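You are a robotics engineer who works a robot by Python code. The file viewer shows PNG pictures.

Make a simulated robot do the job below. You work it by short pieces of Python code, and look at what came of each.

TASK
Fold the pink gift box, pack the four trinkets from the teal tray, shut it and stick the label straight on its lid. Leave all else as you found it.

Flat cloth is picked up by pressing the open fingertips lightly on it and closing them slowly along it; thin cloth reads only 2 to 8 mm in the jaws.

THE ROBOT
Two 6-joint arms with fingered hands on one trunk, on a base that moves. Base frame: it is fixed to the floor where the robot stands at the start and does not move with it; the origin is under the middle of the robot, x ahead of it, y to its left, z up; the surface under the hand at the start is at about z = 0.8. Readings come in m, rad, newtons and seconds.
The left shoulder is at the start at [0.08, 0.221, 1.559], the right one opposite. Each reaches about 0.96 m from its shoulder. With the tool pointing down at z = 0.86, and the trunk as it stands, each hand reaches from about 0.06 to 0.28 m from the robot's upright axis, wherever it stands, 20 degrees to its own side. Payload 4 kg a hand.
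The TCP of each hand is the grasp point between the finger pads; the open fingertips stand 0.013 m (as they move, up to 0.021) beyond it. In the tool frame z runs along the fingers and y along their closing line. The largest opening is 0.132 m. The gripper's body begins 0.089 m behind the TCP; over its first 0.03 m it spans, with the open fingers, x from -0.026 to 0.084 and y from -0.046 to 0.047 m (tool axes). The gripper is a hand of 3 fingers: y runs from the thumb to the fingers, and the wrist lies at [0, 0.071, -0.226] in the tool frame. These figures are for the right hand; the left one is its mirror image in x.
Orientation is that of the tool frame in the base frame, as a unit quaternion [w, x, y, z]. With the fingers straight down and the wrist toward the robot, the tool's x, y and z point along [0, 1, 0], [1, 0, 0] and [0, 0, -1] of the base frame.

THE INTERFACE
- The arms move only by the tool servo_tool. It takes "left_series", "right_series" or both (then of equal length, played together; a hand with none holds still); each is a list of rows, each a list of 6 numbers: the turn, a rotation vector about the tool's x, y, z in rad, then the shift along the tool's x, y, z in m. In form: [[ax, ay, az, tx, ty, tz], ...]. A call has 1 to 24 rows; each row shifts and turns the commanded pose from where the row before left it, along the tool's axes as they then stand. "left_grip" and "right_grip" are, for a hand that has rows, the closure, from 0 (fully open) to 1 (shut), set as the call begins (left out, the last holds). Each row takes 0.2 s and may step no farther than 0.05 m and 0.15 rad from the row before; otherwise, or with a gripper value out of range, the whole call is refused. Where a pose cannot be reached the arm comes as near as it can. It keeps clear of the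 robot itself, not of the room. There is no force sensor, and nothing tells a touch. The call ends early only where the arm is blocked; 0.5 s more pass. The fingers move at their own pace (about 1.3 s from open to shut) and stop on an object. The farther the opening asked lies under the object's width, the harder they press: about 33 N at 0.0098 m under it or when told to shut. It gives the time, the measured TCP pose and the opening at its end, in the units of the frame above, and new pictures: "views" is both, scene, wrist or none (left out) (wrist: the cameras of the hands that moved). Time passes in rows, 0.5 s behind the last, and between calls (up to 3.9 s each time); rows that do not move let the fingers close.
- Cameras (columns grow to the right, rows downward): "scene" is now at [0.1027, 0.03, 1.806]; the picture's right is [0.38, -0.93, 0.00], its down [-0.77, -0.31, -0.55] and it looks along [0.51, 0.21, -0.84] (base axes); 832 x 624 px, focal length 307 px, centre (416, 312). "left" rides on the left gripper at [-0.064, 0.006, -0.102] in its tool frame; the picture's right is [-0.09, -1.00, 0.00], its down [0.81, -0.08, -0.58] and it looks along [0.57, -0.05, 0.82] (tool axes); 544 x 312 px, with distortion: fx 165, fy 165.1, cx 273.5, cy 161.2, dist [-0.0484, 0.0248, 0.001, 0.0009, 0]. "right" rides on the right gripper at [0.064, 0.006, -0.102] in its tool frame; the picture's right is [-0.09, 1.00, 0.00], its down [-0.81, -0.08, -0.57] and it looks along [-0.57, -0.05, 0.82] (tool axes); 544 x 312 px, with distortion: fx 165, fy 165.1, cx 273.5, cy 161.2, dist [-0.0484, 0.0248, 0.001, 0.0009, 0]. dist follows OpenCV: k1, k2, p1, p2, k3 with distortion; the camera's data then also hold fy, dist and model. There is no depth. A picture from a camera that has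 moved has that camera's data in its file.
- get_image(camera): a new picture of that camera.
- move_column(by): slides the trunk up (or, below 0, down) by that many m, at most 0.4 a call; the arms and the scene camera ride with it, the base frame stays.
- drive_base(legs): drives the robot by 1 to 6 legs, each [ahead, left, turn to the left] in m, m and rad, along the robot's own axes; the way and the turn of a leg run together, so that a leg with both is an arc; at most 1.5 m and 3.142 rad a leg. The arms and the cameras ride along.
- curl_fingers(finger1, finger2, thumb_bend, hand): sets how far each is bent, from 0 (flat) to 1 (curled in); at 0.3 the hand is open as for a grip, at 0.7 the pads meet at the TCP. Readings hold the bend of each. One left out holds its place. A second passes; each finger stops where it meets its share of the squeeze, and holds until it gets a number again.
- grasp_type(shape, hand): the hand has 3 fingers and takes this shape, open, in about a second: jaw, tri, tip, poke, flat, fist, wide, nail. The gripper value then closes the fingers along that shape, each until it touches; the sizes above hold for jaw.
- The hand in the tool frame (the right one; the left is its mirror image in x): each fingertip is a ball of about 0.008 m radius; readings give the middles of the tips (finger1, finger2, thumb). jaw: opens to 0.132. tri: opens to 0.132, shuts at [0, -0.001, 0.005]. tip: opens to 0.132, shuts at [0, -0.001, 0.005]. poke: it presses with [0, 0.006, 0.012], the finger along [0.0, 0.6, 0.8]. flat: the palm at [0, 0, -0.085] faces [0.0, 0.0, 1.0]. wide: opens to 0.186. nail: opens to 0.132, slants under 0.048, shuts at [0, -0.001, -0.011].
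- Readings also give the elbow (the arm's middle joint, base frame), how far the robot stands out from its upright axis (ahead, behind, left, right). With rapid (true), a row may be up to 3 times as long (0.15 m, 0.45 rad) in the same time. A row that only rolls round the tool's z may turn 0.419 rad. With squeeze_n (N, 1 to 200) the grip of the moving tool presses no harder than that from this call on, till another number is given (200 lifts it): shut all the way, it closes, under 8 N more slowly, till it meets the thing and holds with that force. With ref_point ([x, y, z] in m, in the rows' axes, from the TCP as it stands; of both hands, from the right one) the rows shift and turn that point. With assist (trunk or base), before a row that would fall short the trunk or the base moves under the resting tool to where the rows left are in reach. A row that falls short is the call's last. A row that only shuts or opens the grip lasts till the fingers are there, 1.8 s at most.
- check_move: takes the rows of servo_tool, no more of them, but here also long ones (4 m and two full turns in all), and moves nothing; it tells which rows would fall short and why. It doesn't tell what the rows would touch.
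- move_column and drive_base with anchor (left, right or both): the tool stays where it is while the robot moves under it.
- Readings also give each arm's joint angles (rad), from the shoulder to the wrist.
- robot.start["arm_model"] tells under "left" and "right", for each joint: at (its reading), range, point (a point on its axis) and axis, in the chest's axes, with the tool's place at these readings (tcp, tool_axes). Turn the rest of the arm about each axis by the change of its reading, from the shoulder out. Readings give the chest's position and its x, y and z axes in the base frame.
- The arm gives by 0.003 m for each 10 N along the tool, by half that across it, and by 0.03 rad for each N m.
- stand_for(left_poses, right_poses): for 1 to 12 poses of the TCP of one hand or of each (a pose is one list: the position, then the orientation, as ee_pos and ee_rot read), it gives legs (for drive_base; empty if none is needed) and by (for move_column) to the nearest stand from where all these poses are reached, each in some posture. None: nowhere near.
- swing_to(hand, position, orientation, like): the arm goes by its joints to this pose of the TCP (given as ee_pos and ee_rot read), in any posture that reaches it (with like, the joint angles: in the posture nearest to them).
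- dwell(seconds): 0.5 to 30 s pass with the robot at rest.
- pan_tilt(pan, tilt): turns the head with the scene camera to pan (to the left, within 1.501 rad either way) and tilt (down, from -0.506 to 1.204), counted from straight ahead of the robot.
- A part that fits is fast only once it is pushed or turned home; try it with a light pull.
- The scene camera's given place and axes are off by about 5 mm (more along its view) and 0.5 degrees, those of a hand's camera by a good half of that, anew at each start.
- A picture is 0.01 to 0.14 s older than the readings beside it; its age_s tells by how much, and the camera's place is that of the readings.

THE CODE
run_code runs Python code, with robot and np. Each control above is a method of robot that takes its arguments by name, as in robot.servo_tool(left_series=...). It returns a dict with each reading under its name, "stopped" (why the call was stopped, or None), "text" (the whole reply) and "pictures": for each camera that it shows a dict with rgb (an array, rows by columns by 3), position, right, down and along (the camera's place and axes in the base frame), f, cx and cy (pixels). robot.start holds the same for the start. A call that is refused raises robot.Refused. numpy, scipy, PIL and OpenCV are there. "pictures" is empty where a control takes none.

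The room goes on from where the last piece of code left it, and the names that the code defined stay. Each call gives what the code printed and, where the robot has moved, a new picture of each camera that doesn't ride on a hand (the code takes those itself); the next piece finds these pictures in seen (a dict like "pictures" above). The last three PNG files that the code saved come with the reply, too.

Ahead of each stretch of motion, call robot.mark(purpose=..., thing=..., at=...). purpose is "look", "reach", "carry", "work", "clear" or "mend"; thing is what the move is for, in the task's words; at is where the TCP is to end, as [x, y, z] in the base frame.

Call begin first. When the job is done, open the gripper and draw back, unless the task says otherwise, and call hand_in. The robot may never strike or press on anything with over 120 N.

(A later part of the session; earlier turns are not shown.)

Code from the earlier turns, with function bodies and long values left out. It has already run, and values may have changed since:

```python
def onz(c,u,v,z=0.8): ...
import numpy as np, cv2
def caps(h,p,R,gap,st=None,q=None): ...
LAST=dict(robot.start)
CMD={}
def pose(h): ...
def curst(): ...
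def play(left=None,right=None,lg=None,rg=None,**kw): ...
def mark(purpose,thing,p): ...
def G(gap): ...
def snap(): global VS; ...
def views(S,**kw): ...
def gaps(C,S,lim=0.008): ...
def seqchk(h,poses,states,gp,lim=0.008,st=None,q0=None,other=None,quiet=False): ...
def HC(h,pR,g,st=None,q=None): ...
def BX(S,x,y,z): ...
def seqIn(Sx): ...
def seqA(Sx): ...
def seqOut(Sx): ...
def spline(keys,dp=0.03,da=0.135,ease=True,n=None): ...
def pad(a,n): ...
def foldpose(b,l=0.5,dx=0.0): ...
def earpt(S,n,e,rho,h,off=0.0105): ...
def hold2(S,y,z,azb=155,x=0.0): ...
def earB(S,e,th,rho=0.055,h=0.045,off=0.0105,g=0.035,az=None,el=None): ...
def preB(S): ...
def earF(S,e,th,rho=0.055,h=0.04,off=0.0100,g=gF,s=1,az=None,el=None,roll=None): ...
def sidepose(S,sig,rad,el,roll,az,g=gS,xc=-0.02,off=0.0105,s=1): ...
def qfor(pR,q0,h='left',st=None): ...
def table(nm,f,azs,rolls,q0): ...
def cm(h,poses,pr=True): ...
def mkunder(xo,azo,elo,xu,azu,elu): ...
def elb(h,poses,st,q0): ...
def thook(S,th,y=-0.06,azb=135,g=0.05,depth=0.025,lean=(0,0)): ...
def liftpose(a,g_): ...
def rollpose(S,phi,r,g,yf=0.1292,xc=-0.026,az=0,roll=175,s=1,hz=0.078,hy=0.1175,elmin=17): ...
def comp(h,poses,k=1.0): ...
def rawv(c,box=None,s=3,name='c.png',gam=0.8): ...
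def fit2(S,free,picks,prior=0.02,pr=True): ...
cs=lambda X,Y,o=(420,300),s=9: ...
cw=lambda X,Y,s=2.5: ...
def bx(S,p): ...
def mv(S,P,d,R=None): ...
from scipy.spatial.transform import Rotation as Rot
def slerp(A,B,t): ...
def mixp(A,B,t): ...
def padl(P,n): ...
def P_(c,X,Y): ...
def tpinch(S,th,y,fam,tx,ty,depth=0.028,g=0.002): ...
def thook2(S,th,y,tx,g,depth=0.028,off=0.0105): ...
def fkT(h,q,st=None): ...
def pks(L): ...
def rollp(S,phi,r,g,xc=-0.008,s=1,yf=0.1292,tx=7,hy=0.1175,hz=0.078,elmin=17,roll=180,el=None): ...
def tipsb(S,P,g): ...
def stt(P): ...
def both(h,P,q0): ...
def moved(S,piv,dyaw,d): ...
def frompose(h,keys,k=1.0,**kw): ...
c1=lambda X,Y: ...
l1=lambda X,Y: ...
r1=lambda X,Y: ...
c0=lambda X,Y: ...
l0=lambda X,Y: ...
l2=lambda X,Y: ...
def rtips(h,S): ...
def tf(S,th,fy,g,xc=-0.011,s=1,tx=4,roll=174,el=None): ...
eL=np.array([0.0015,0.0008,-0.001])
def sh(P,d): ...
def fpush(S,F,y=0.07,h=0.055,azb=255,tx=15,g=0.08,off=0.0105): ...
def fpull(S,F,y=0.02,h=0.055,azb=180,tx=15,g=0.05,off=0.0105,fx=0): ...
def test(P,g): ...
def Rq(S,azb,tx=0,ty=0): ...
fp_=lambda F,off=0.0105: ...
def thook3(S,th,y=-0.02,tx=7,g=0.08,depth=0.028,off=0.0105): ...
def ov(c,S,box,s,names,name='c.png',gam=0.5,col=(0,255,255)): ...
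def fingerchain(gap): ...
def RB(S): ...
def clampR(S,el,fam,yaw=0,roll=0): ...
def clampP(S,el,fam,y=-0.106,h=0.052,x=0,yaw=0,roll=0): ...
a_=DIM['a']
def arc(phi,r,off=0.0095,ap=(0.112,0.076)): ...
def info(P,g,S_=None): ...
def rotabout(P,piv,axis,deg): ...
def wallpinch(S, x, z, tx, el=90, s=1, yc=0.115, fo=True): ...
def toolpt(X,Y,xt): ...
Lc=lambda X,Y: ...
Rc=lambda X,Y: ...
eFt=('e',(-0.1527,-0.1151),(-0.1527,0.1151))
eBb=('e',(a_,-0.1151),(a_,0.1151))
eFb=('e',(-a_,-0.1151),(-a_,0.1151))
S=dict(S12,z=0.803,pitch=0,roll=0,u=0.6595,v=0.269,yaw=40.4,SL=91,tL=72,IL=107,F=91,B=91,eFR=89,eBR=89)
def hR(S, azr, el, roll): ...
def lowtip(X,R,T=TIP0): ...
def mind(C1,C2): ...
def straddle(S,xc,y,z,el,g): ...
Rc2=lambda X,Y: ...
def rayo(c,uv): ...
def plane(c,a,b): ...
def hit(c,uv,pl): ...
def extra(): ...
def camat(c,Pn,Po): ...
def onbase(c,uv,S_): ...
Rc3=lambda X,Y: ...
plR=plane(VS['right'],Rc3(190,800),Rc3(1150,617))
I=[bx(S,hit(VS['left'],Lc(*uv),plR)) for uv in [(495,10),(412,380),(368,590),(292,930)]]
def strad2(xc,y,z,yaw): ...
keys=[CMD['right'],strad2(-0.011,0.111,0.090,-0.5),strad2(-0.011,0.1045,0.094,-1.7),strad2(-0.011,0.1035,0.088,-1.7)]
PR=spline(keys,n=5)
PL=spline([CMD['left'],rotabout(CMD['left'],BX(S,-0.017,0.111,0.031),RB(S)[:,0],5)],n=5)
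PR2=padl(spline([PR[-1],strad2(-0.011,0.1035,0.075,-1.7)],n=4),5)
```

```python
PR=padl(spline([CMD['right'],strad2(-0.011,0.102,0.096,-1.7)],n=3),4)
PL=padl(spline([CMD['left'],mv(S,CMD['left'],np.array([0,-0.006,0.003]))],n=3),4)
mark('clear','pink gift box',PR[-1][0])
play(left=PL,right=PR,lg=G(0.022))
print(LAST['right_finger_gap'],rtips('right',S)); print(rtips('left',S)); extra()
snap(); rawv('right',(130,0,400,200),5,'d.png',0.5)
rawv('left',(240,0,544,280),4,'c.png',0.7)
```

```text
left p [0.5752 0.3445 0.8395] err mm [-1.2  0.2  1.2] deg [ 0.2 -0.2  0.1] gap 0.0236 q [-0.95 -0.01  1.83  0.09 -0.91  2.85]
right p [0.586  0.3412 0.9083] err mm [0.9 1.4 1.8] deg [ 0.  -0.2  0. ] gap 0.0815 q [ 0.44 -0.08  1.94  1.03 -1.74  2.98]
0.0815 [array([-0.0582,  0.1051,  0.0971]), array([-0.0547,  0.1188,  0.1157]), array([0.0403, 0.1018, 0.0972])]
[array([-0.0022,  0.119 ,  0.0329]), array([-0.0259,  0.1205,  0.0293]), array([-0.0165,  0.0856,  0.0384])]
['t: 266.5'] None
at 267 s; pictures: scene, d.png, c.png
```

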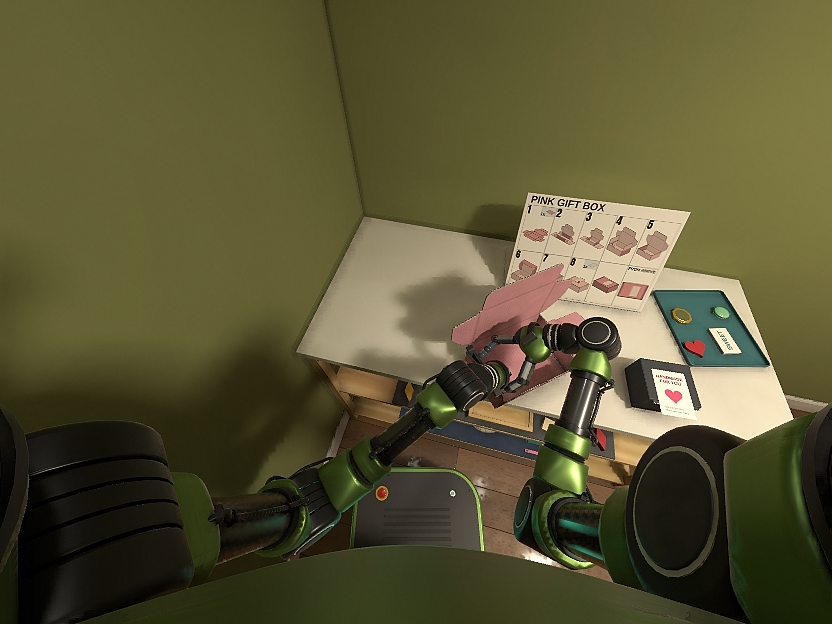

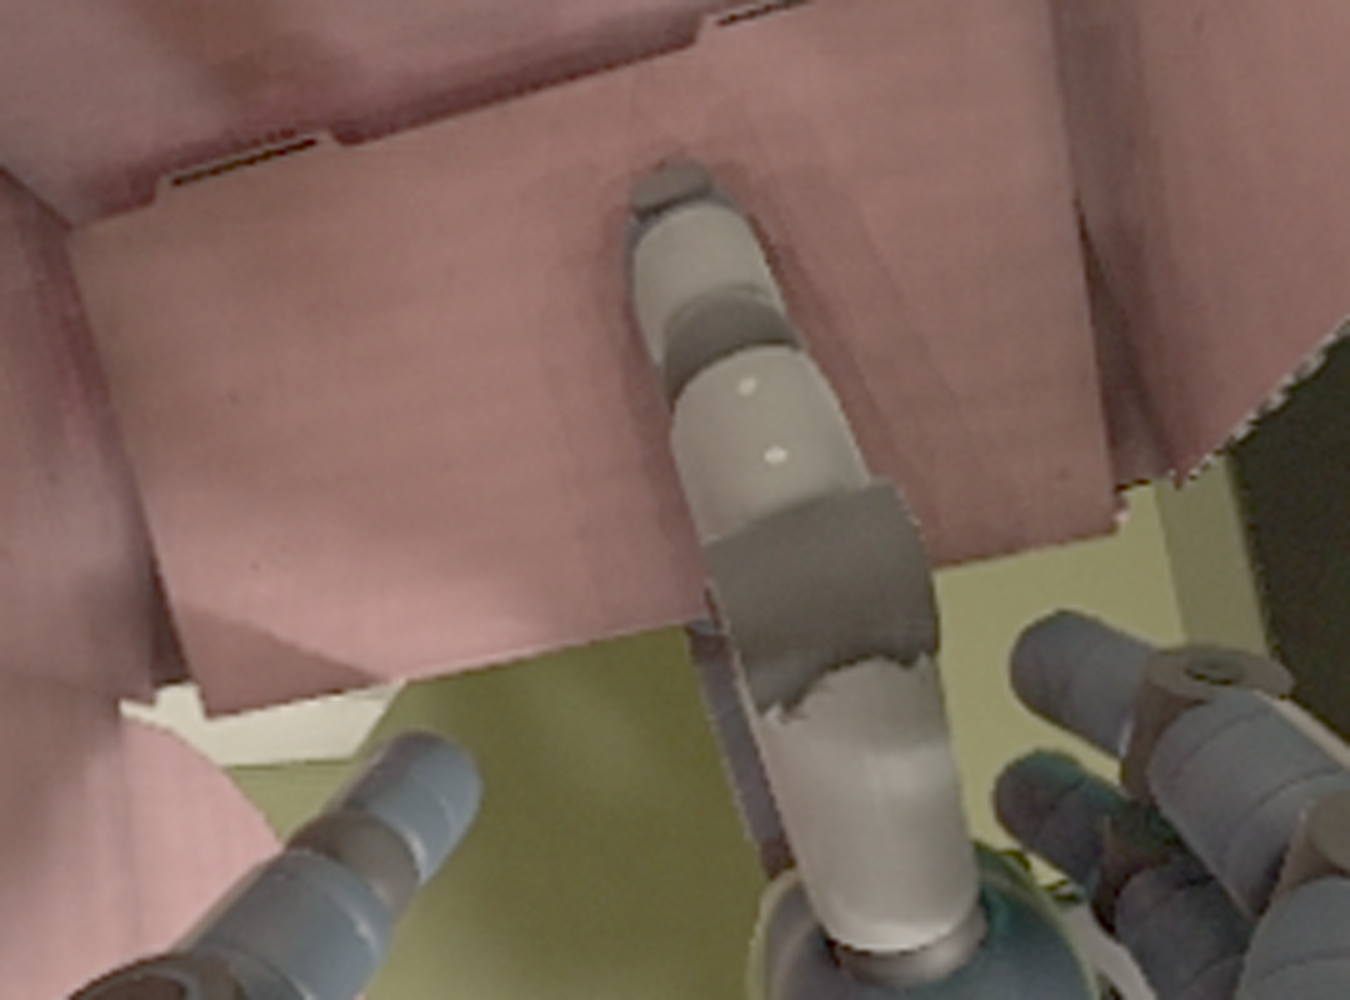

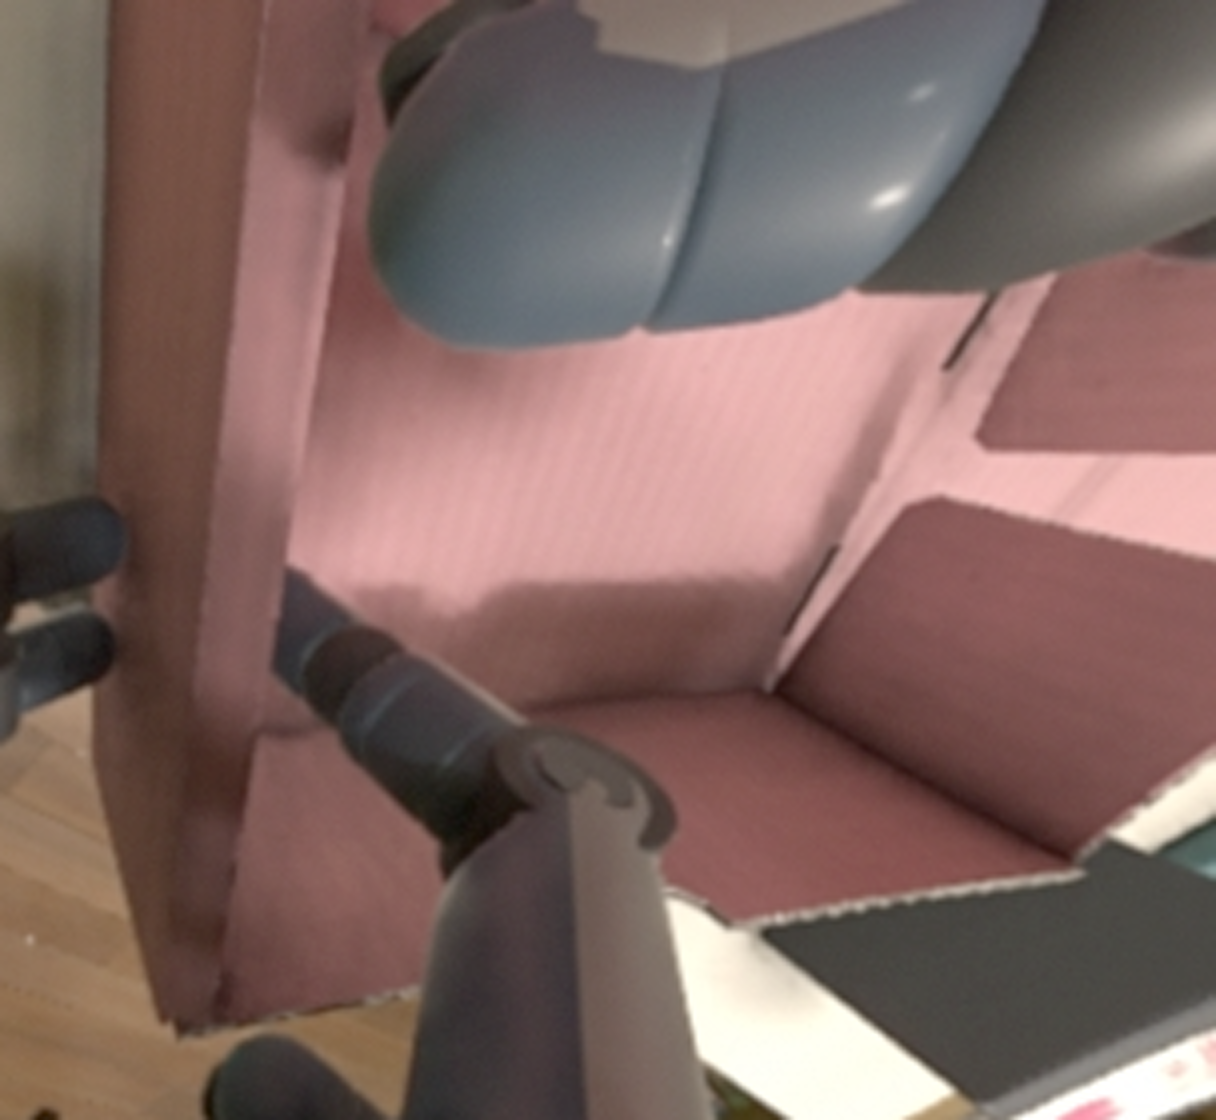

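```python
pk=[('left','F',(-a_,-0.1151),*Lc(775,692)),('left','F',(-0.1527,-0.1151),*Lc(1083,868)),('left','F',eFt,*Lc(230,1028)),('left','F',eFb,*Lc(262,735)),('left','F',eFb,*Lc(560,704)),
('left','base',(0.025,-0.111),*Lc(947,368)),('left','base',(-0.025,-0.111),*Lc(835,547)),
('left','SL',(-0.0752,0.1187,-0.002),*Lc(100,780)),
('left','tL',('e',(-0.0722,0.1937,-0.0015),(0.0722,0.1937,-0.0015)),*Lc(262,20)),('left','tL',('e',(-0.0722,0.1937,-0.0015),(0.0722,0.1937,-0.0015)),*Lc(205,640)),
('left','IL',('e',(-0.0722,0.2007,-0.0015),(0.0722,0.2007,-0.0015)),*Lc(355,100)),('left','IL',('e',(-0.0722,0.2007,-0.0015),(0.0722,0.2007,-0.0015)),*Lc(235,880)),
('right','IL',(0.0722,0.2747,-0.0015),*Rc3(68,235)),('right','IL',(0.0722,0.2007,-0.0015),*Rc3(207,717)),('right','IL',(-0.0722,0.2007,-0.0015),*Rc3(1117,530)),
('right','B',(0.1522,0.1073),*Rc3(122,703)),('right','F',(-0.1527,0.1151),*Rc3(1180,482)),('right','F',eFt,*Rc3(1340,320))]
S13=fit2(dict(S,F=86,B=86,tL=60,IL=105),['u','v','yaw','F','B','SL','tL','IL'],pk)
print(rtips('left',S13))
S=dict(S13,lid=3)
Sd=dict(S,SL=90,tL=65,IL=115,F=90.5,B=90.5)
st=curst()
def palmP(S,x,z,tx,el,roll,s=1,yc=0.1145,fo=True):
    P=wallpinch(S,x,z,tx,el,s,yc,fo); return (P[0],P[1]@Rot.from_euler('z',roll,degrees=True).as_matrix())
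for tx in (40,45):
  for roll in (0,10,20,-10):
    P=palmP(S,0.03,0.024,tx,93,roll); print(tx,roll,end=' '); info(P,0.009)
    print('     ',[(k,round(v*1000,1)) for k,v in gaps(caps('left',*P,0.009),Sd,0.006).items() if k[0] not in('f12','f22','th2')])
```

```text
{'u': 0.6655, 'v': 0.2599, 'yaw': 39.2679, 'F': 85.6826, 'B': 86.9834, 'SL': 88.6675, 'tL': 40.2198, 'IL': 127.9614} res [-3.9 -1.3  2.3 -0.4  1.   2.   1.3 -2.6  0.4 -1.1 -0.4 -0.9 -6.2  0.7  0.6 -0.4 -1.3 -0.6  1.2  0.1  0.8  0.2 -0.9 -0.5 -2.7  1.2 -1.6 -0.6]
[array([-0.0034,  0.1298,  0.0329]), array([-0.0272,  0.1308,  0.0293]), array([-0.0171,  0.0961,  0.0384])]
40 0 tcp [0.0274 0.1143 0.0271] z [ 0.6419  0.0523 -0.765 ] tips [[0.021, 0.127, 0.016], [0.0394, 0.127, 0.0314], [0.0305, 0.101, 0.0235]] q [-1.14  0.15  1.54 -0.66 -1.02  3.07]
      [(('palm', 'tL'), np.float64(5.3)), (('body', 'tL'), np.float64(4.4))]
40 10 tcp [0.0274 0.1143 0.0271] z [ 0.6419  0.0523 -0.765 ] tips [[0.0228, 0.1289, 0.0176], [0.041, 0.1248, 0.0326], [0.0287, 0.1012, 0.022]] q [-1.12  0.15  1.56 -0.51 -1.05  2.84]
      [(('palm', 'tL'), np.float64(5.5)), (('body', 'tL'), np.float64(4.4))]
40 20 tcp [0.0274 0.1143 0.0271] z [ 0.6419  0.0523 -0.765 ] tips [[0.0247, 0.1304, 0.0194], [0.0423, 0.1222, 0.0335], [0.0269, 0.1018, 0.0205]] q [-1.1   0.16  1.57 -0.38 -1.11  2.62]
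      [(('f11', 'SL'), np.float64(4.1)), (('palm', 'tL'), np.float64(5.3)), (('body', 'tL'), np.float64(4.4))]
40 -10 tcp [0.0274 0.1143 0.0271] z [ 0.6419  0.0523 -0.765 ] tips [[0.0196, 0.1248, 0.0147], [0.0375, 0.1289, 0.03], [0.0322, 0.1012, 0.025]] q [-1.16  0.15  1.51 -0.81 -1.03  3.31]
      [(('palm', 'tL'), np.float64(4.6)), (('body', 'tL'), np.float64(4.4))]
45 0 tcp [0.0272 0.1143 0.0268] z [ 0.7061  0.0523 -0.7061] tips [[0.0218, 0.127, 0.0153], [0.0387, 0.127, 0.0322], [0.0305, 0.101, 0.0235]] q [-1.18  0.15  1.5  -0.78 -1.01  3.12]
      [(('palm', 'SL'), np.float64(4.3)), (('palm', 'tL'), np.float64(-1.5)), (('palm', 'IL'), np.float64(1.0)), (('body', 'F'), np.float64(4.5)), (('body', 'eFL'), np.float64(5.4)), (('body', 'SL'), np.float64(3.6)), (('body', 'tL'), np.float64(-3.1)), (('body', 'IL'), np.float64(-0.8))]
45 10 tcp [0.0272 0.1143 0.0268] z [ 0.7061  0.0523 -0.7061] tips [[0.0234, 0.1289, 0.017], [0.0402, 0.1248, 0.0336], [0.0288, 0.1012, 0.0219]] q [-1.16  0.15  1.52 -0.62 -1.03  2.89]
      [(('palm', 'SL'), np.float64(5.2)), (('palm', 'tL'), np.float64(-1.2)), (('palm', 'IL'), np.float64(0.7)), (('body', 'F'), np.float64(4.5)), (('body', 'eFL'), np.float64(5.4)), (('body', 'SL'), np.float64(3.6)), (('body', 'tL'), np.float64(-3.1)), (('body', 'IL'), np.float64(-0.8))]
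45 20 tcp [0.0272 0.1143 0.0268] z [ 0.7061  0.0523 -0.7061] tips [[0.0252, 0.1304, 0.0189], [0.0414, 0.1222, 0.0346], [0.0272, 0.1018, 0.0203]] q [-1.14  0.16  1.53 -0.49 -1.08  2.66]
      [(('f11', 'SL'), np.float64(4.1)), (('palm', 'F'), np.float64(5.2)), (('palm', 'SL'), np.float64(5.6)), (('palm', 'tL'), np.float64(-1.3)), (('palm', 'IL'), np.float64(0.1)), (('body', 'F'), np.float64(4.5)), (('body', 'eFL'), np.float64(5.4)), (('body', 'SL'), np.float64(3.6)), (('body', 'tL'), np.float64(-3.1)), (('body', 'IL'), np.float64(-0.8))]
45 -10 tcp [0.0272 0.1143 0.0268] z [ 0.7061  0.0523 -0.7061] tips [[0.0204, 0.1248, 0.0138], [0.037, 0.1289, 0.0306], [0.0321, 0.1012, 0.0252]] q [-1.2   0.15  1.46 -0.93 -1.02  3.37]
      [(('f20', 'SL'), np.float64(6.0)), (('palm', 'eFL'), np.float64(5.6)), (('palm', 'SL'), np.float64(2.6)), (('palm', 'tL'), np.float64(-2.3)), (('palm', 'IL'), np.float64(0.5)), (('body', 'F'), np.float64(4.5)), (('body', 'eFL'), np.float64(5.4)), (('body', 'SL'), np.float64(3.6)), (('body', 'tL'), np.float64(-3.1)), (('body', 'IL'), np.float64(-0.8))]
at 267 s; pictures: none, as the robot has not moved
```

```python
Sx=dict(S,eFR=86,eBR=86)
ka=[CMD['right'],clampP(S,39,1,y=0.04,h=0.122,x=-0.008,roll=4),clampP(S,42,1,y=-0.08,h=0.118,x=-0.006),clampP(S,45,1,y=-0.15,h=0.092,x=-0.004),clampP(S,44,1,y=-0.16,h=0.055,x=-0.002)]
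Ra=spline(ka,dp=0.035)
Rb_=[Ra[-1]]+spline([Ra[-1],clampP(S,41,1,y=-0.148,h=0.047,x=-0.001,yaw=1),clampP(S,35,1,y=-0.108,h=0.046,x=-0.001,yaw=2.5)],n=6)
Rc_=padl(spline([Rb_[-1],clampP(S,35,1,y=-0.101,h=0.046,x=-0.001,yaw=2.5)],n=3),4)
oth=HC('left',pose('left'),0.022)
seqchk('right',Ra+Rb_+Rc_,[Sx]*(len(Ra)+len(Rb_)+4),[0.08]*len(Ra)+[0.11,0.14,0.17,0.186,0.186,0.186,0.186]+[0.17,0.165,0.163,0.163],lim=0.006,other=oth)
cm('right',Ra+Rb_+Rc_)
```

```text
right 21 rows; ikerr 0.0000 margin [1.15 1.12 0.66 1.77 0.09 0.03] max step 0.19 other (np.float64(0.006), 'f22', 'palm', 0) q end [ 0.68  0.52  0.91  1.05 -1.83  2.42]
    ('f12', 'F') rows 17-20 min -1.5 mm at 19
    ('f12', 'eFR') rows 17-20 min 0.1 mm at 19
    ('f21', 'F') rows 17-20 min -3.5 mm at 19
    ('f21', 'eFR') rows 17-20 min -6.0 mm at 19
    ('f22', 'F') rows 17-20 min -6.7 mm at 19
    ('f22', 'eFR') rows 17-20 min -5.0 mm at 19
    ('th1', 'B') rows 17-20 min -3.9 mm at 19
    ('th1', 'eBR') rows 17-20 min -5.1 mm at 19
    ('th2', 'B') rows 17-20 min -5.5 mm at 19
    ('th2', 'eBR') rows 17-20 min -3.6 mm at 19
    ('th1', 'dR') rows 18-20 min 4.7 mm at 19
    ('th0', 'dR') rows 19-20 min 5.8 mm at 19
   CM: every row is in reach
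at 267 s; pictures: scene
```

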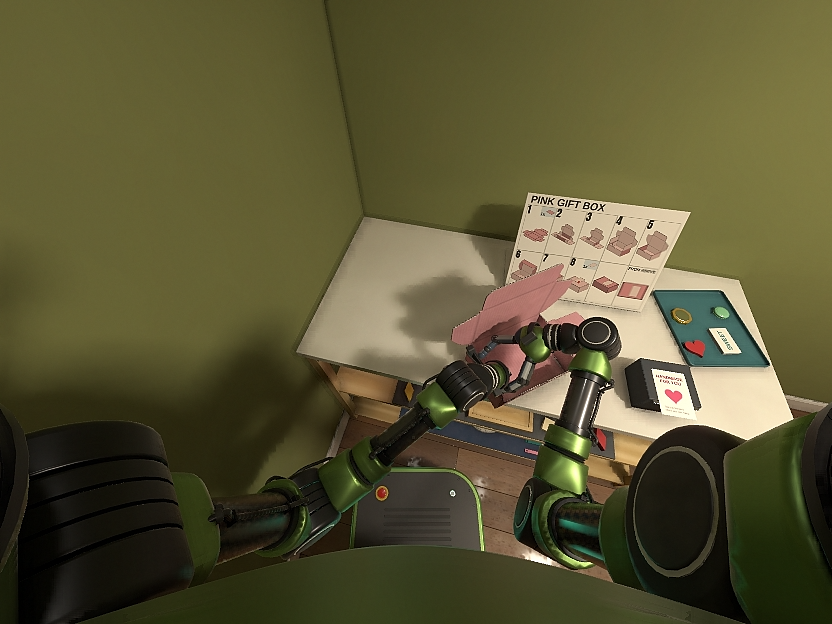

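```python
mark('mend','pink gift box',Rc_[-1][0])
play(right=Ra)
play(right=Rb_,rg=0.0)
print(LAST['right_finger_gap'],rtips('right',S))
play(right=Rc_,rg=1-0.161/0.186,squeeze_n=12)
print(LAST['right_finger_gap'],rtips('right',S)); print(rtips('left',S))
snap(); views(dict(Sx,F=90,B=90))
```

```text
left p [0.5749 0.3447 0.8395] err mm [-1.5  0.5  1.2] deg [ 0.2 -0.2  0.1] gap 0.0214 q [-0.95 -0.01  1.84  0.09 -0.91  2.85]
right p [0.7652 0.1357 0.8577] err mm [-0.   1.  -0.3] deg [-0.   0.2  0.1] gap 0.0815 q [ 0.72  0.59  0.92  0.97 -1.79  2.36]
left p [0.575  0.3446 0.8397] err mm [-1.4  0.4  1.4] deg [ 0.2 -0.2  0.1] gap 0.0208 q [-0.95 -0.01  1.84  0.09 -0.91  2.85]
right p [0.7335 0.1769 0.8492] err mm [0.4 1.2 0.2] deg [ 0.2 -0.2  0.1] gap 0.185 q [ 0.69  0.54  0.89  1.05 -1.84  2.41]
0.185 [array([-0.0999, -0.1281,  0.0431]), array([-0.1021, -0.1159,  0.0639]), array([ 0.1037, -0.1154,  0.0546])]
left p [0.574  0.3453 0.8397] err mm [-2.4  1.1  1.4] deg [ 0.3 -0.1 -0. ] gap 0.0225 q [-0.95 -0.01  1.84  0.09 -0.92  2.85]
right p [0.7292 0.1826 0.8486] err mm [ 0.5  1.5 -0.4] deg [ 0.1 -0.1 -0.1] gap 0.166 q [ 0.68  0.51  0.93  1.05 -1.84  2.43]
0.166 [array([-0.083 , -0.1118,  0.0359]), array([-0.0896, -0.1009,  0.0587]), array([ 0.0952, -0.1041,  0.0504])]
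[array([-0.0039,  0.1316,  0.0339]), array([-0.0272,  0.1312,  0.0299]), array([-0.0179,  0.0981,  0.0389])]
at 274 s; pictures: scene, a.png, b.png
```

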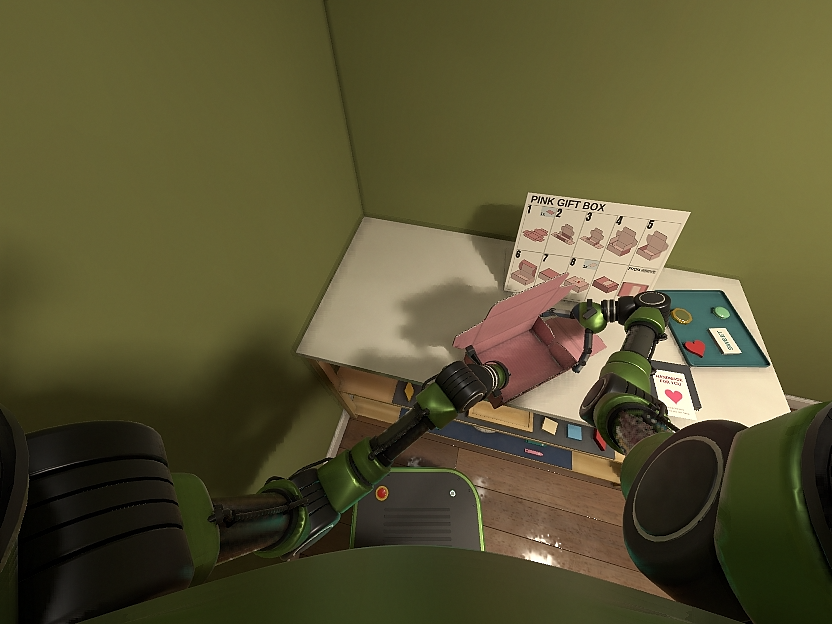

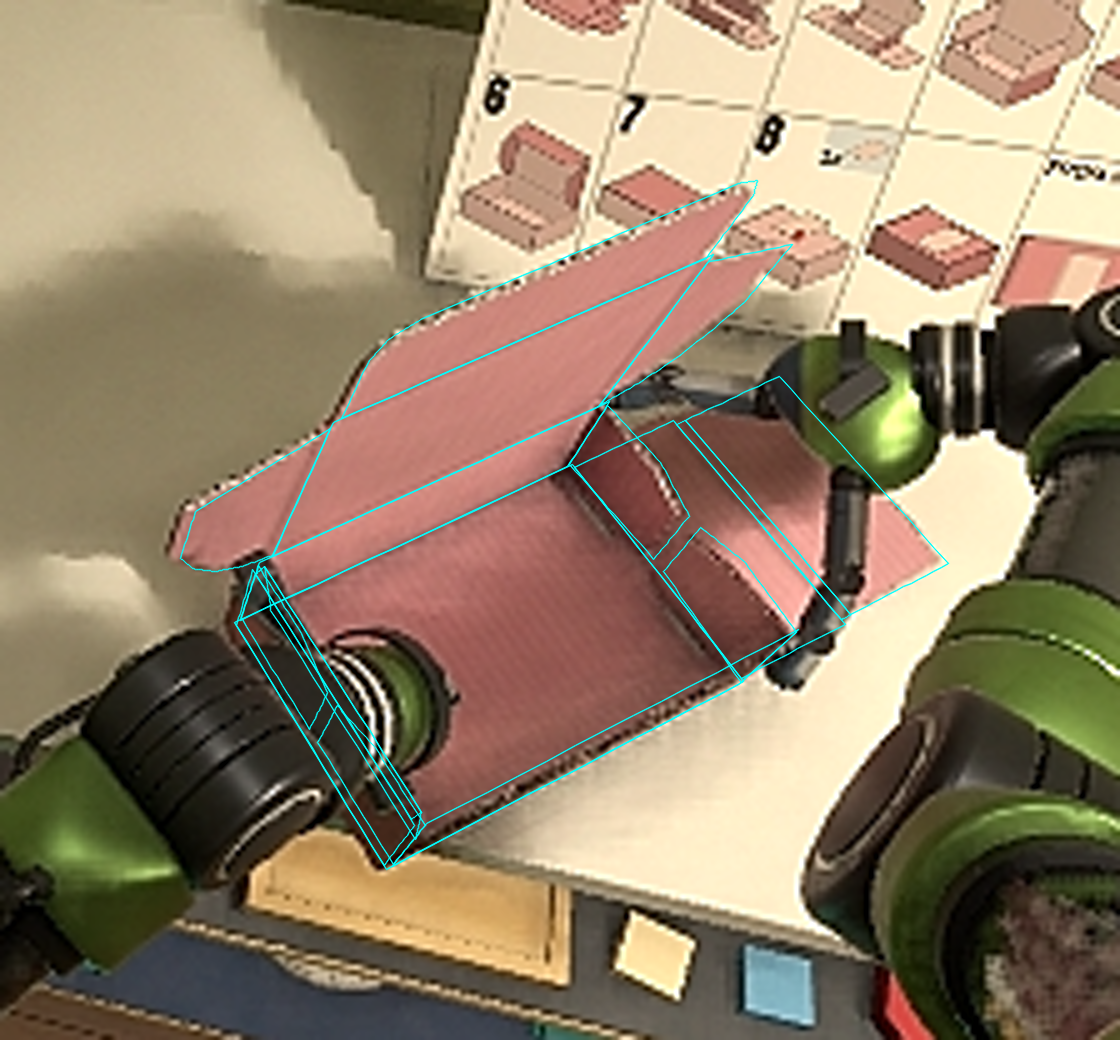

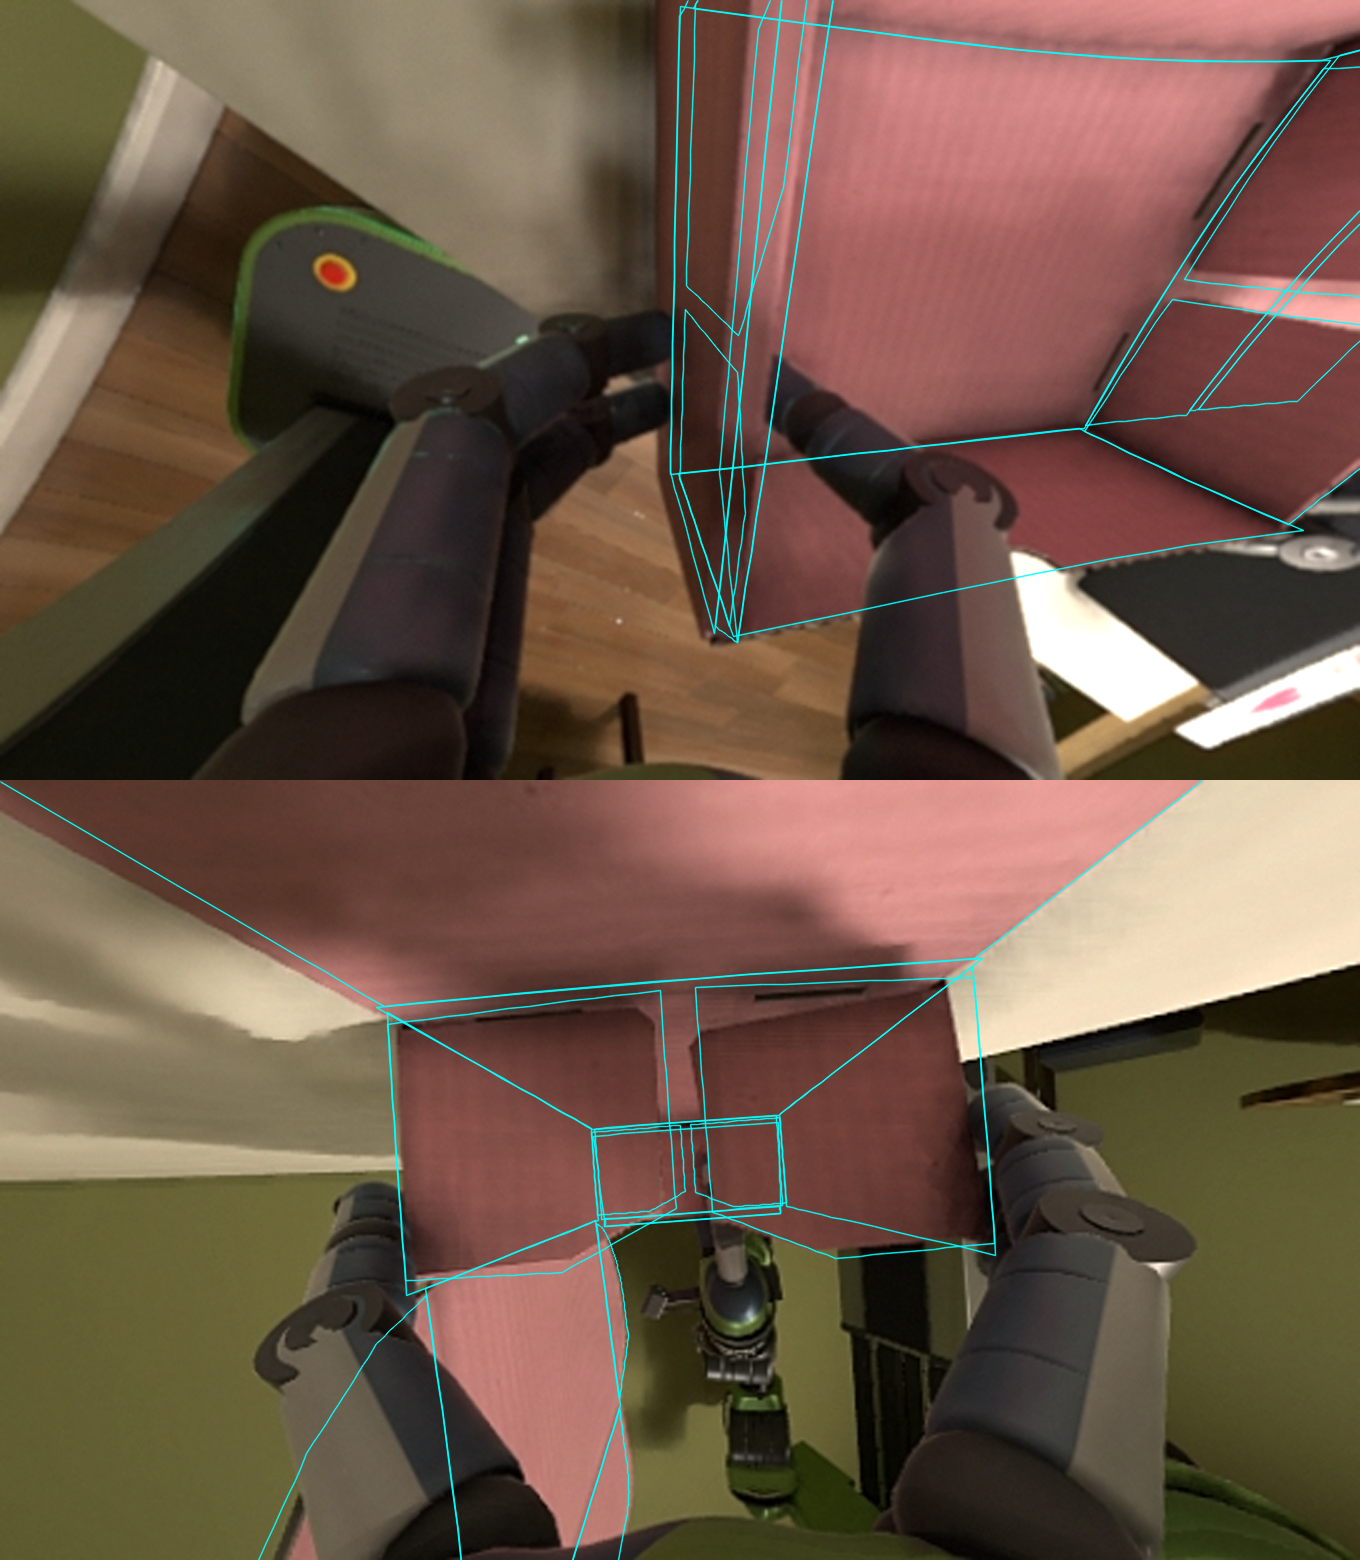

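```python
eTo=('e',(-0.0722,0.1937,-0.0015),(0.0722,0.1937,-0.0015)); eTi=('e',(-0.0722,0.2007,-0.0015),(0.0722,0.2007,-0.0015))
pk=pks([('left','F',(-a_,-0.1151),1083,430),('left','F',eFt,780,632),('left','F',eFt,1150,558),('left','B',eBb,900,22),('left','B',eBb,1200,45),('left','F',eFb,950,440),
('left','base',(0.025,-0.111),1197,218),('left','base',(-0.025,-0.111),1127,333),('left','base',(0.057,-0.111),1260,124),('left','SL',('e',(-0.0752,0.1187,-0.002),(0.0752,0.1187,-0.002)),657,200),
('left','tL',eTo,745,100),('left','tL',eTo,722,500),('left','IL',eTi,805,50),('left','IL',eTi,768,400),
('right','F',(-a_,-0.1165,-0.0015),946,985),('right','F',('e',(-a_,-0.1165,-0.0015),(-0.15,-0.1165,-0.0015)),975,1160),('right','B',(a_,-0.1165,-0.0015),397,1027),('right','B',('e',(a_,-0.1165,-0.0015),(0.15,-0.1165,-0.0015)),402,1165),
('right','base',(-0.025,-0.111),756,998),('right','base',(-0.057,-0.111),865,990)])
S14=fit2(dict(Sx,F=88,B=90),['u','v','yaw','F','B','SL','tL'],pk)
print(rtips('left',S14)); print(rtips('right',S14))
```

```text
{'u': 0.6639, 'v': 0.2664, 'yaw': 39.9739, 'F': 86.7014, 'B': 94.8538, 'SL': 92.0723, 'tL': 14.4564} res [-3.1 -3.1 -0.5 -2.1  1.  -0.1 -1.  -4.5  0.2 -3.1 -0.5 -4.3 -0.9  3.2 -1.   1.6 -0.9  1.2  2.5 -4.7  1.4 -6.3 -1.6  0.1 -2.  -0.3 -0.5 -0.4]
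[array([-0.0052,  0.1256,  0.0339]), array([-0.0285,  0.1255,  0.0299]), array([-0.0197,  0.0923,  0.0389])]
[array([-0.0873, -0.1167,  0.0359]), array([-0.0938, -0.1058,  0.0587]), array([ 0.0909, -0.1113,  0.0504])]
at 274 s; pictures: none, as the robot has not moved
```

```python
S=dict(S14,F=90.5,B=90.5,SL=90.5,tL=50,IL=115,lid=3)
kl=[CMD['left'],sh(palmP(S,0.002,0.038,27,86,5,yc=0.1085),eL),sh(palmP(S,0.028,0.037,45,93,10,yc=0.108),eL)]
PL=spline(kl,dp=0.02,da=0.11)
for P in PL: info(P,0.022)
seqchk('left',PL,[S]*len(PL),[0.022]*len(PL),lim=0.008,other=HC('right',pose('right'),0.16))
cm('left',PL)
```

```text
tcp [-0.0146  0.1142  0.0367] z [ 0.1793 -0.1885 -0.9656] tips [[-0.024, 0.1325, 0.0262], [-0.0004, 0.1314, 0.0308], [-0.0154, 0.0939, 0.0364]] q [-0.95  0.01  1.82  0.05 -0.93  2.84]
tcp [-0.0098  0.112   0.0387] z [ 0.2698 -0.1499 -0.9512] tips [[-0.0182, 0.1307, 0.0281], [0.0048, 0.1294, 0.0348], [-0.0106, 0.0917, 0.0374]] q [-1.    0.03  1.8  -0.07 -0.96  2.86]
tcp [-0.0045  0.1102  0.04  ] z [ 0.3584 -0.1118 -0.9269] tips [[-0.0119, 0.1293, 0.0294], [0.0104, 0.1277, 0.0382], [-0.0051, 0.0899, 0.0379]] q [-1.03  0.05  1.77 -0.18 -0.99  2.87]
tcp [0.0012 0.1086 0.0405] z [ 0.4438 -0.0739 -0.8931] tips [[-0.0052, 0.1281, 0.0302], [0.0162, 0.1261, 0.0409], [0.0008, 0.0884, 0.0375]] q [-1.07  0.08  1.73 -0.28 -1.01  2.87]
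tcp [0.0075 0.1074 0.0405] z [ 0.5251 -0.0359 -0.8503] tips [[0.0021, 0.1274, 0.0304], [0.0223, 0.1248, 0.043], [0.0074, 0.0874, 0.0366]] q [-1.1   0.1   1.69 -0.38 -1.03  2.87]
tcp [0.0147 0.107  0.0402] z [ 0.6015  0.0011 -0.7989] tips [[0.0102, 0.1274, 0.0306], [0.0292, 0.1243, 0.0449], [0.015, 0.0872, 0.0354]] q [-1.12  0.12  1.64 -0.48 -1.05  2.87]
tcp [0.0227 0.1072 0.0394] z [ 0.6727  0.0361 -0.7391] tips [[0.019, 0.128, 0.0304], [0.0366, 0.1242, 0.0462], [0.0235, 0.0876, 0.0338]] q [-1.14  0.14  1.58 -0.57 -1.06  2.87]
tcp [0.0268 0.1074 0.0388] z [ 0.7061  0.0523 -0.7061] tips [[0.0236, 0.1285, 0.03], [0.0404, 0.1243, 0.0466], [0.0279, 0.088, 0.0328]] q [-1.15  0.15  1.55 -0.62 -1.07  2.87]
left 8 rows; ikerr 0.0000 margin [0.72 1.16 0.75 2.24 0.94 0.13] max step 0.12 other (np.float64(0.043), 'wrist', 'elbow', 7) q end [-1.15  0.15  1.55 -0.62 -1.07  2.87]
    ('f12', 'eFL') rows 0-1 min 5.8 mm at 0
    ('f12', 'eBL') rows 0-7 min -1.9 mm at 6
    ('f12', 'SL') rows 0-7 min -5.1 mm at 6
    ('f22', 'eFL') rows 0-4 min 2.0 mm at 3
    ('f22', 'SL') rows 0-7 min -2.1 mm at 4
    ('th2', 'IL') rows 0-7 min -4.7 mm at 0
    ('f22', 'eBL') rows 3-7 min 1.3 mm at 5
    ('f11', 'SL') rows 5-7 min 6.3 mm at 7
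   CM: every row is in reach
at 274 s; pictures: scene
```

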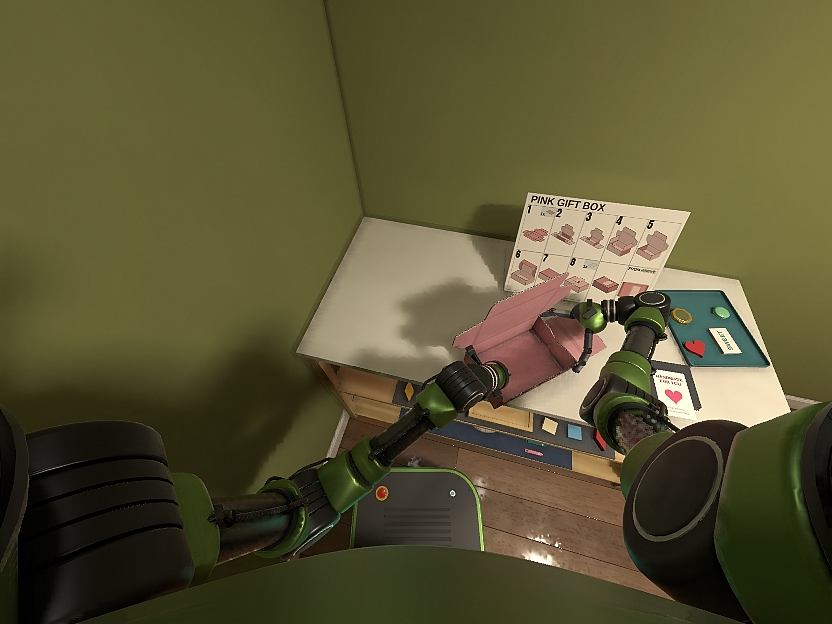

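```python
kl=[CMD['left'],sh(palmP(S,0.002,0.038,27,86,5,yc=0.1095),eL),sh(palmP(S,0.028,0.037,45,93,10,yc=0.110),eL)]
PL=spline(kl,dp=0.02,da=0.11)
mark('work','pink gift box',PL[-1][0])
play(left=PL,right=[CMD['right']]*len(PL),rg=1-0.156/0.186)
print(LAST['right_finger_gap'],rtips('right',S)); print(rtips('left',S))
snap(); views(S)
```

```text
left p [0.609  0.371  0.8405] err mm [-5.2  3.5 -1.3] deg [0.2 0.3 0.2] gap 0.0206 q [-1.17  0.14  1.57 -0.63 -1.09  2.88]
right p [0.7346 0.1761 0.8519] err mm [ 5.9 -5.   2.9] deg [ 0.3 -0.3 -2. ] gap 0.1663 q [ 0.69  0.51  0.94  1.06 -1.83  2.44]
0.1663 [array([-0.0886, -0.1218,  0.0394]), array([-0.0895, -0.1083,  0.0596]), array([ 0.0904, -0.1209,  0.0538])]
[array([0.0386, 0.1241, 0.0441]), array([0.0202, 0.1277, 0.0286]), array([0.0261, 0.0903, 0.0304])]
at 276 s; pictures: scene, a.png, b.png
```

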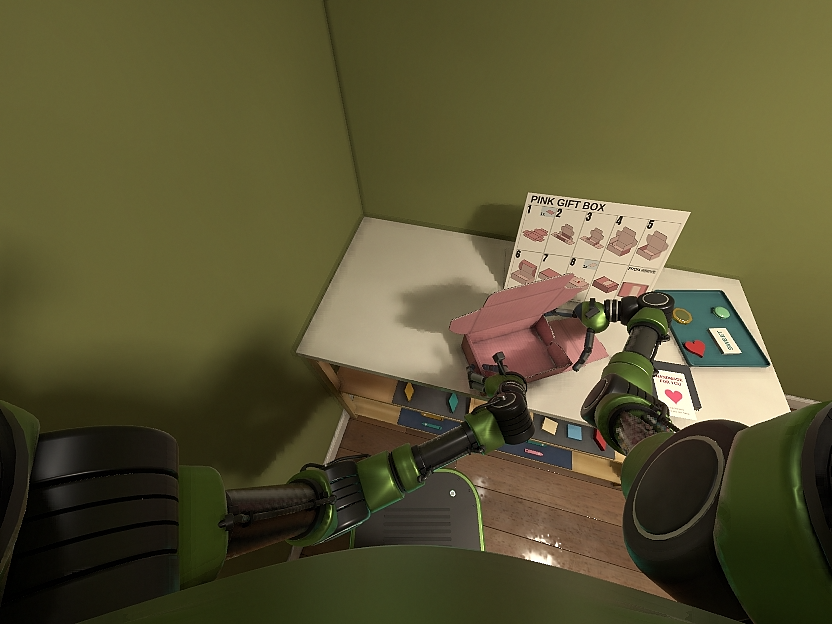

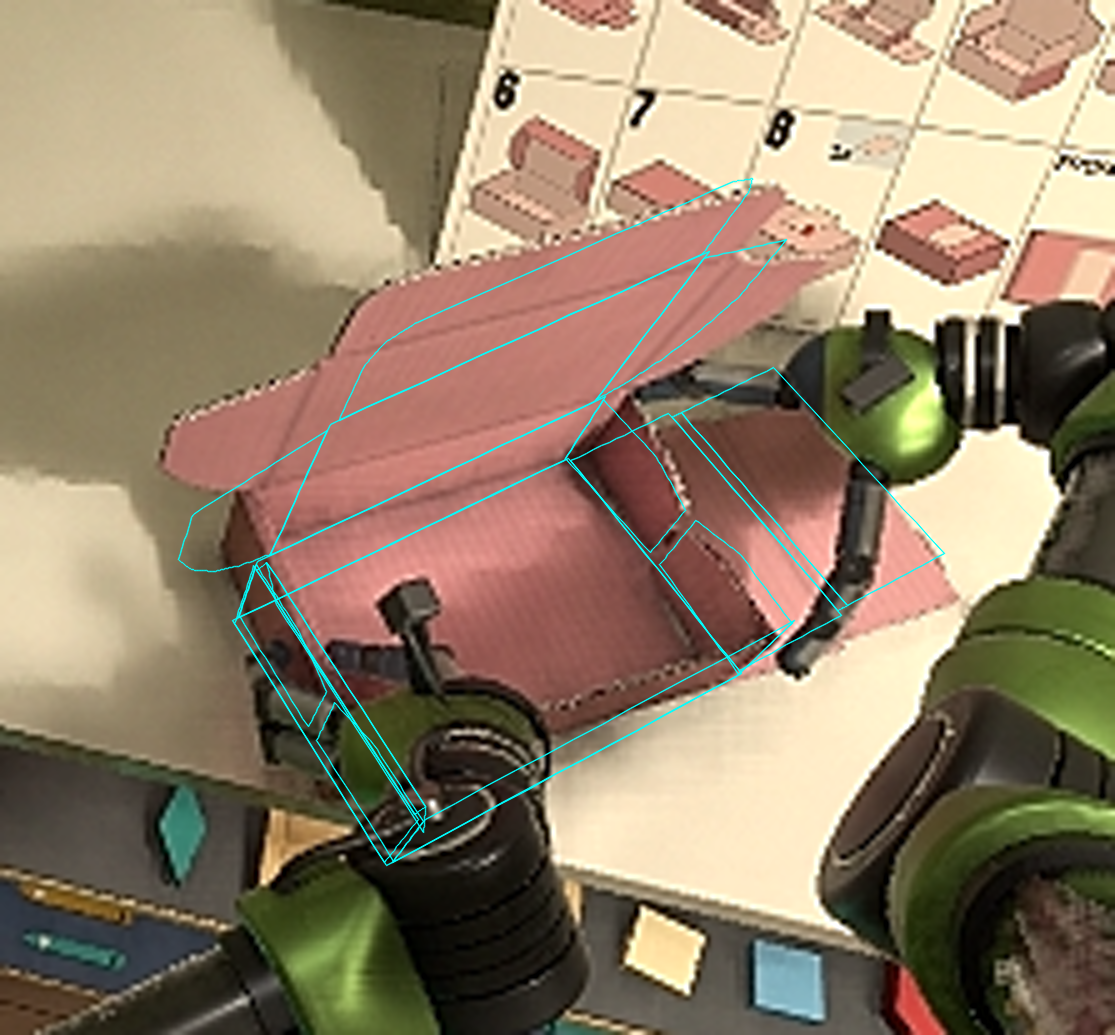

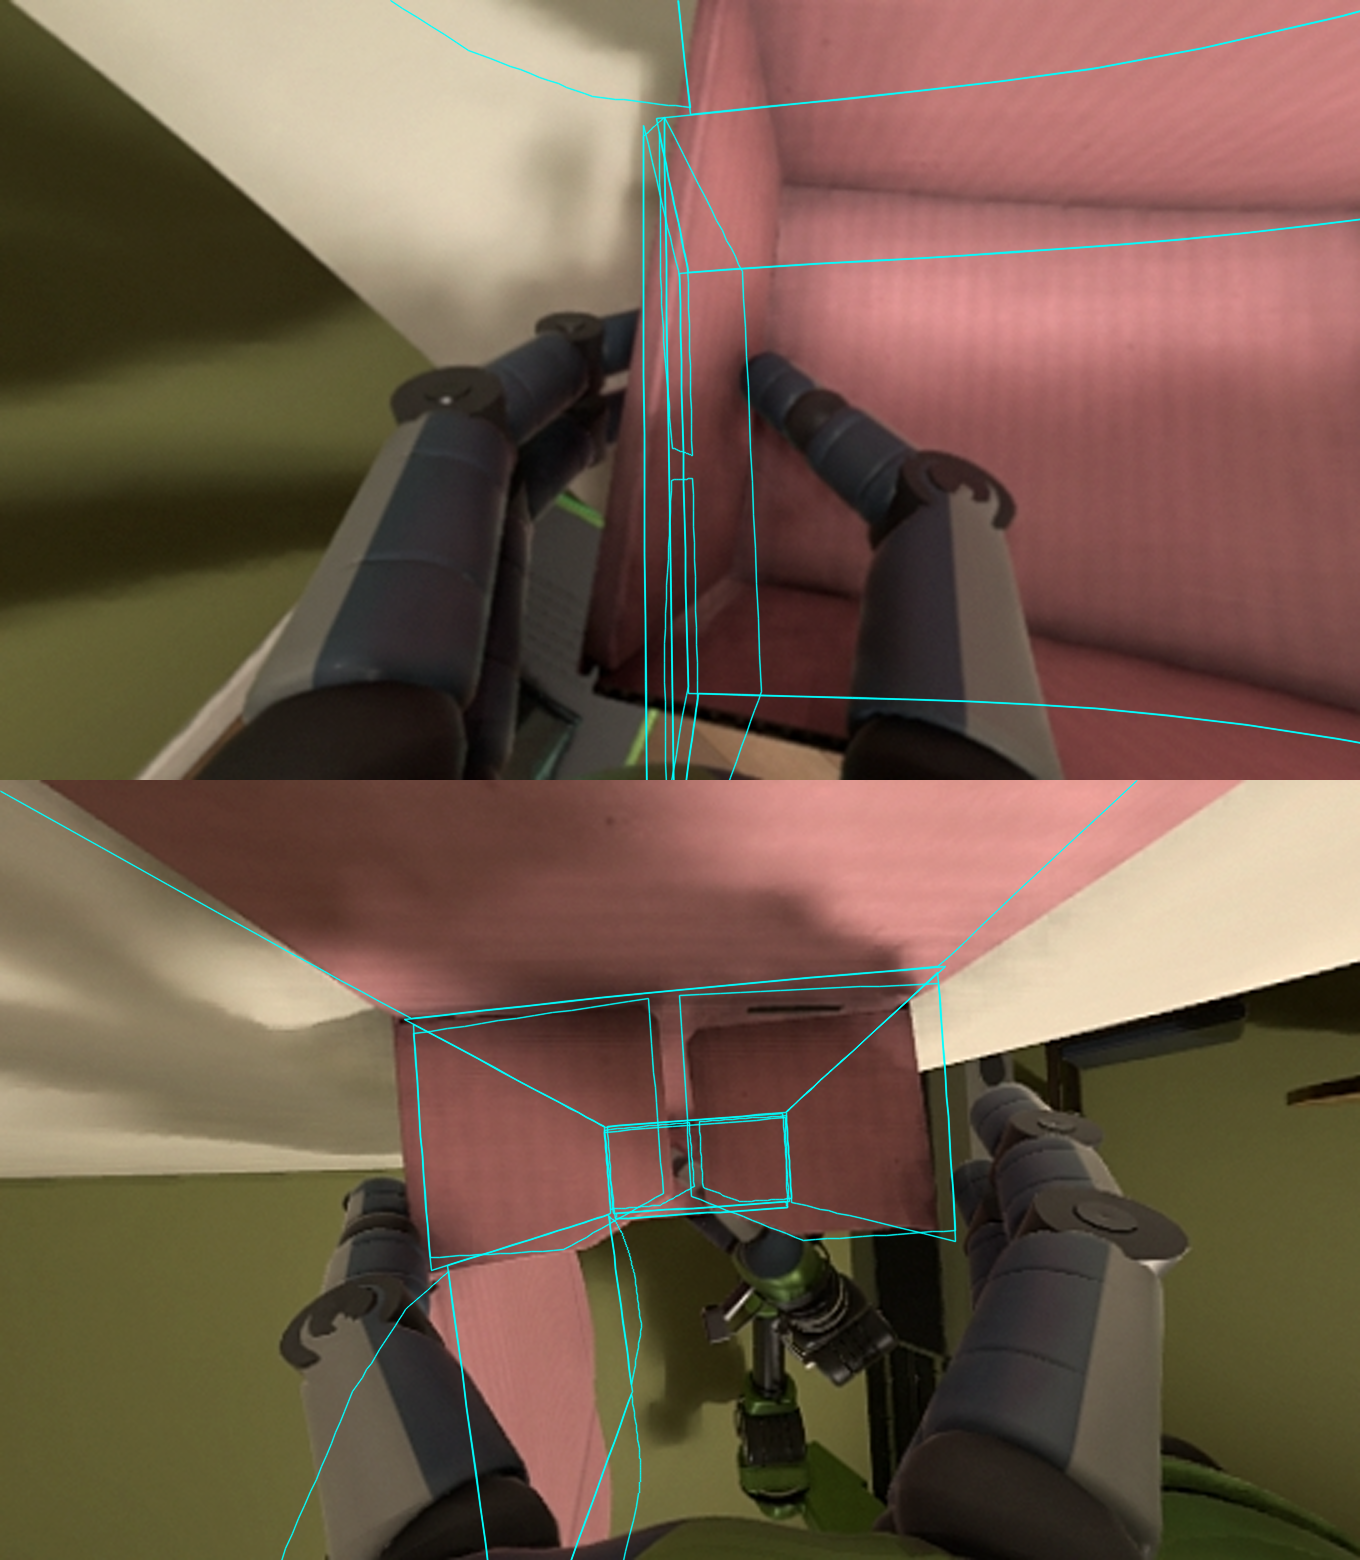

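```python
pk=pks([('scene','dL',(0.2717,0.1736),175,420),('scene','dR',(0.2717,-0.1736),853,257),('scene','IR',(-0.0722,-0.2747),960,600),('scene','B',(0.1522,-0.1151),632,393),('scene','B',(0.1522,0.1151),238,490),('scene','B',(a_,-0.1151),580,465),
('scene','lid',(0.3027,0.105),333,357),('scene','F',eFt,560,705),('scene','F',eFt,700,660),
('left','B',eBb,790,183),('left','B',eBb,1340,210),('left','F',eFb,750,583),('left','F',eFb,1340,705),('left','F',eFt,610,691),('left','F',eFt,830,745),
('left','tL',eTo,697,10),('left','tL',eTo,585,665),('left','IL',eTi,725,10),('left','IL',eTi,618,660),('left','IL',(0.0722,0.2747,-0.0015),781,190),('left','IL',(-0.0722,0.2747,-0.0015),733,578),
('right','B',(a_,-0.1165,-0.0015),393,1017),('right','F',(-a_,-0.1165,-0.0015),908,1002),('right','F',(-0.15,-0.1165,-0.0015),936,1228),('right','B',(0.15,-0.1165,-0.0015),428,1270),
('right','base',(-0.025,-0.111),748,1010),('right','base',(-0.057,-0.111),842,1008)])
S15=fit2(moved(S,BX(S,0.05,-0.11,0),-10,np.zeros(3)),['u','v','yaw','F','B','lid','SL','tL','IL'],pk)
print(rtips('left',S15)); print(rtips('right',S15)); print(bx(S15,pose('right')[0]),bx(S15,CMD['right'][0]))
```

```text
{'u': 0.6773, 'v': 0.2814, 'yaw': 29.8683, 'F': 87.1656, 'B': 94.7034, 'lid': -0.1131, 'SL': 93.841, 'tL': 38.3662, 'IL': 122.4299} res [-1.7  2.8 -6.5  1.3 -1.4  1.1 -1.6  1.4  0.8  2.5 -0.6 -1.7 -3.5  1.7 -0.1  0.4  2.6  2.2  1.2  2.6  0.3 -0.8 -0.9  1.2 -0.7 -0.1  0.7 -2.1 -0.5 -1.6 -2.4 -2.9  1.1 -1.3  0.8 -2.  -0.8 -0.7 -1.3 -0.8 -1.  -0.5]
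[array([-0.0028,  0.1226,  0.0441]), array([-0.0216,  0.123 ,  0.0286]), array([-0.0092,  0.0871,  0.0304])]
[array([-0.085 , -0.1418,  0.0394]), array([-0.0882, -0.1286,  0.0596]), array([ 0.0911, -0.1095,  0.0538])]
[-0.0028 -0.1198  0.0489] [-0.0054 -0.1126  0.046 ]
at 276 s; pictures: none, as the robot has not moved
```

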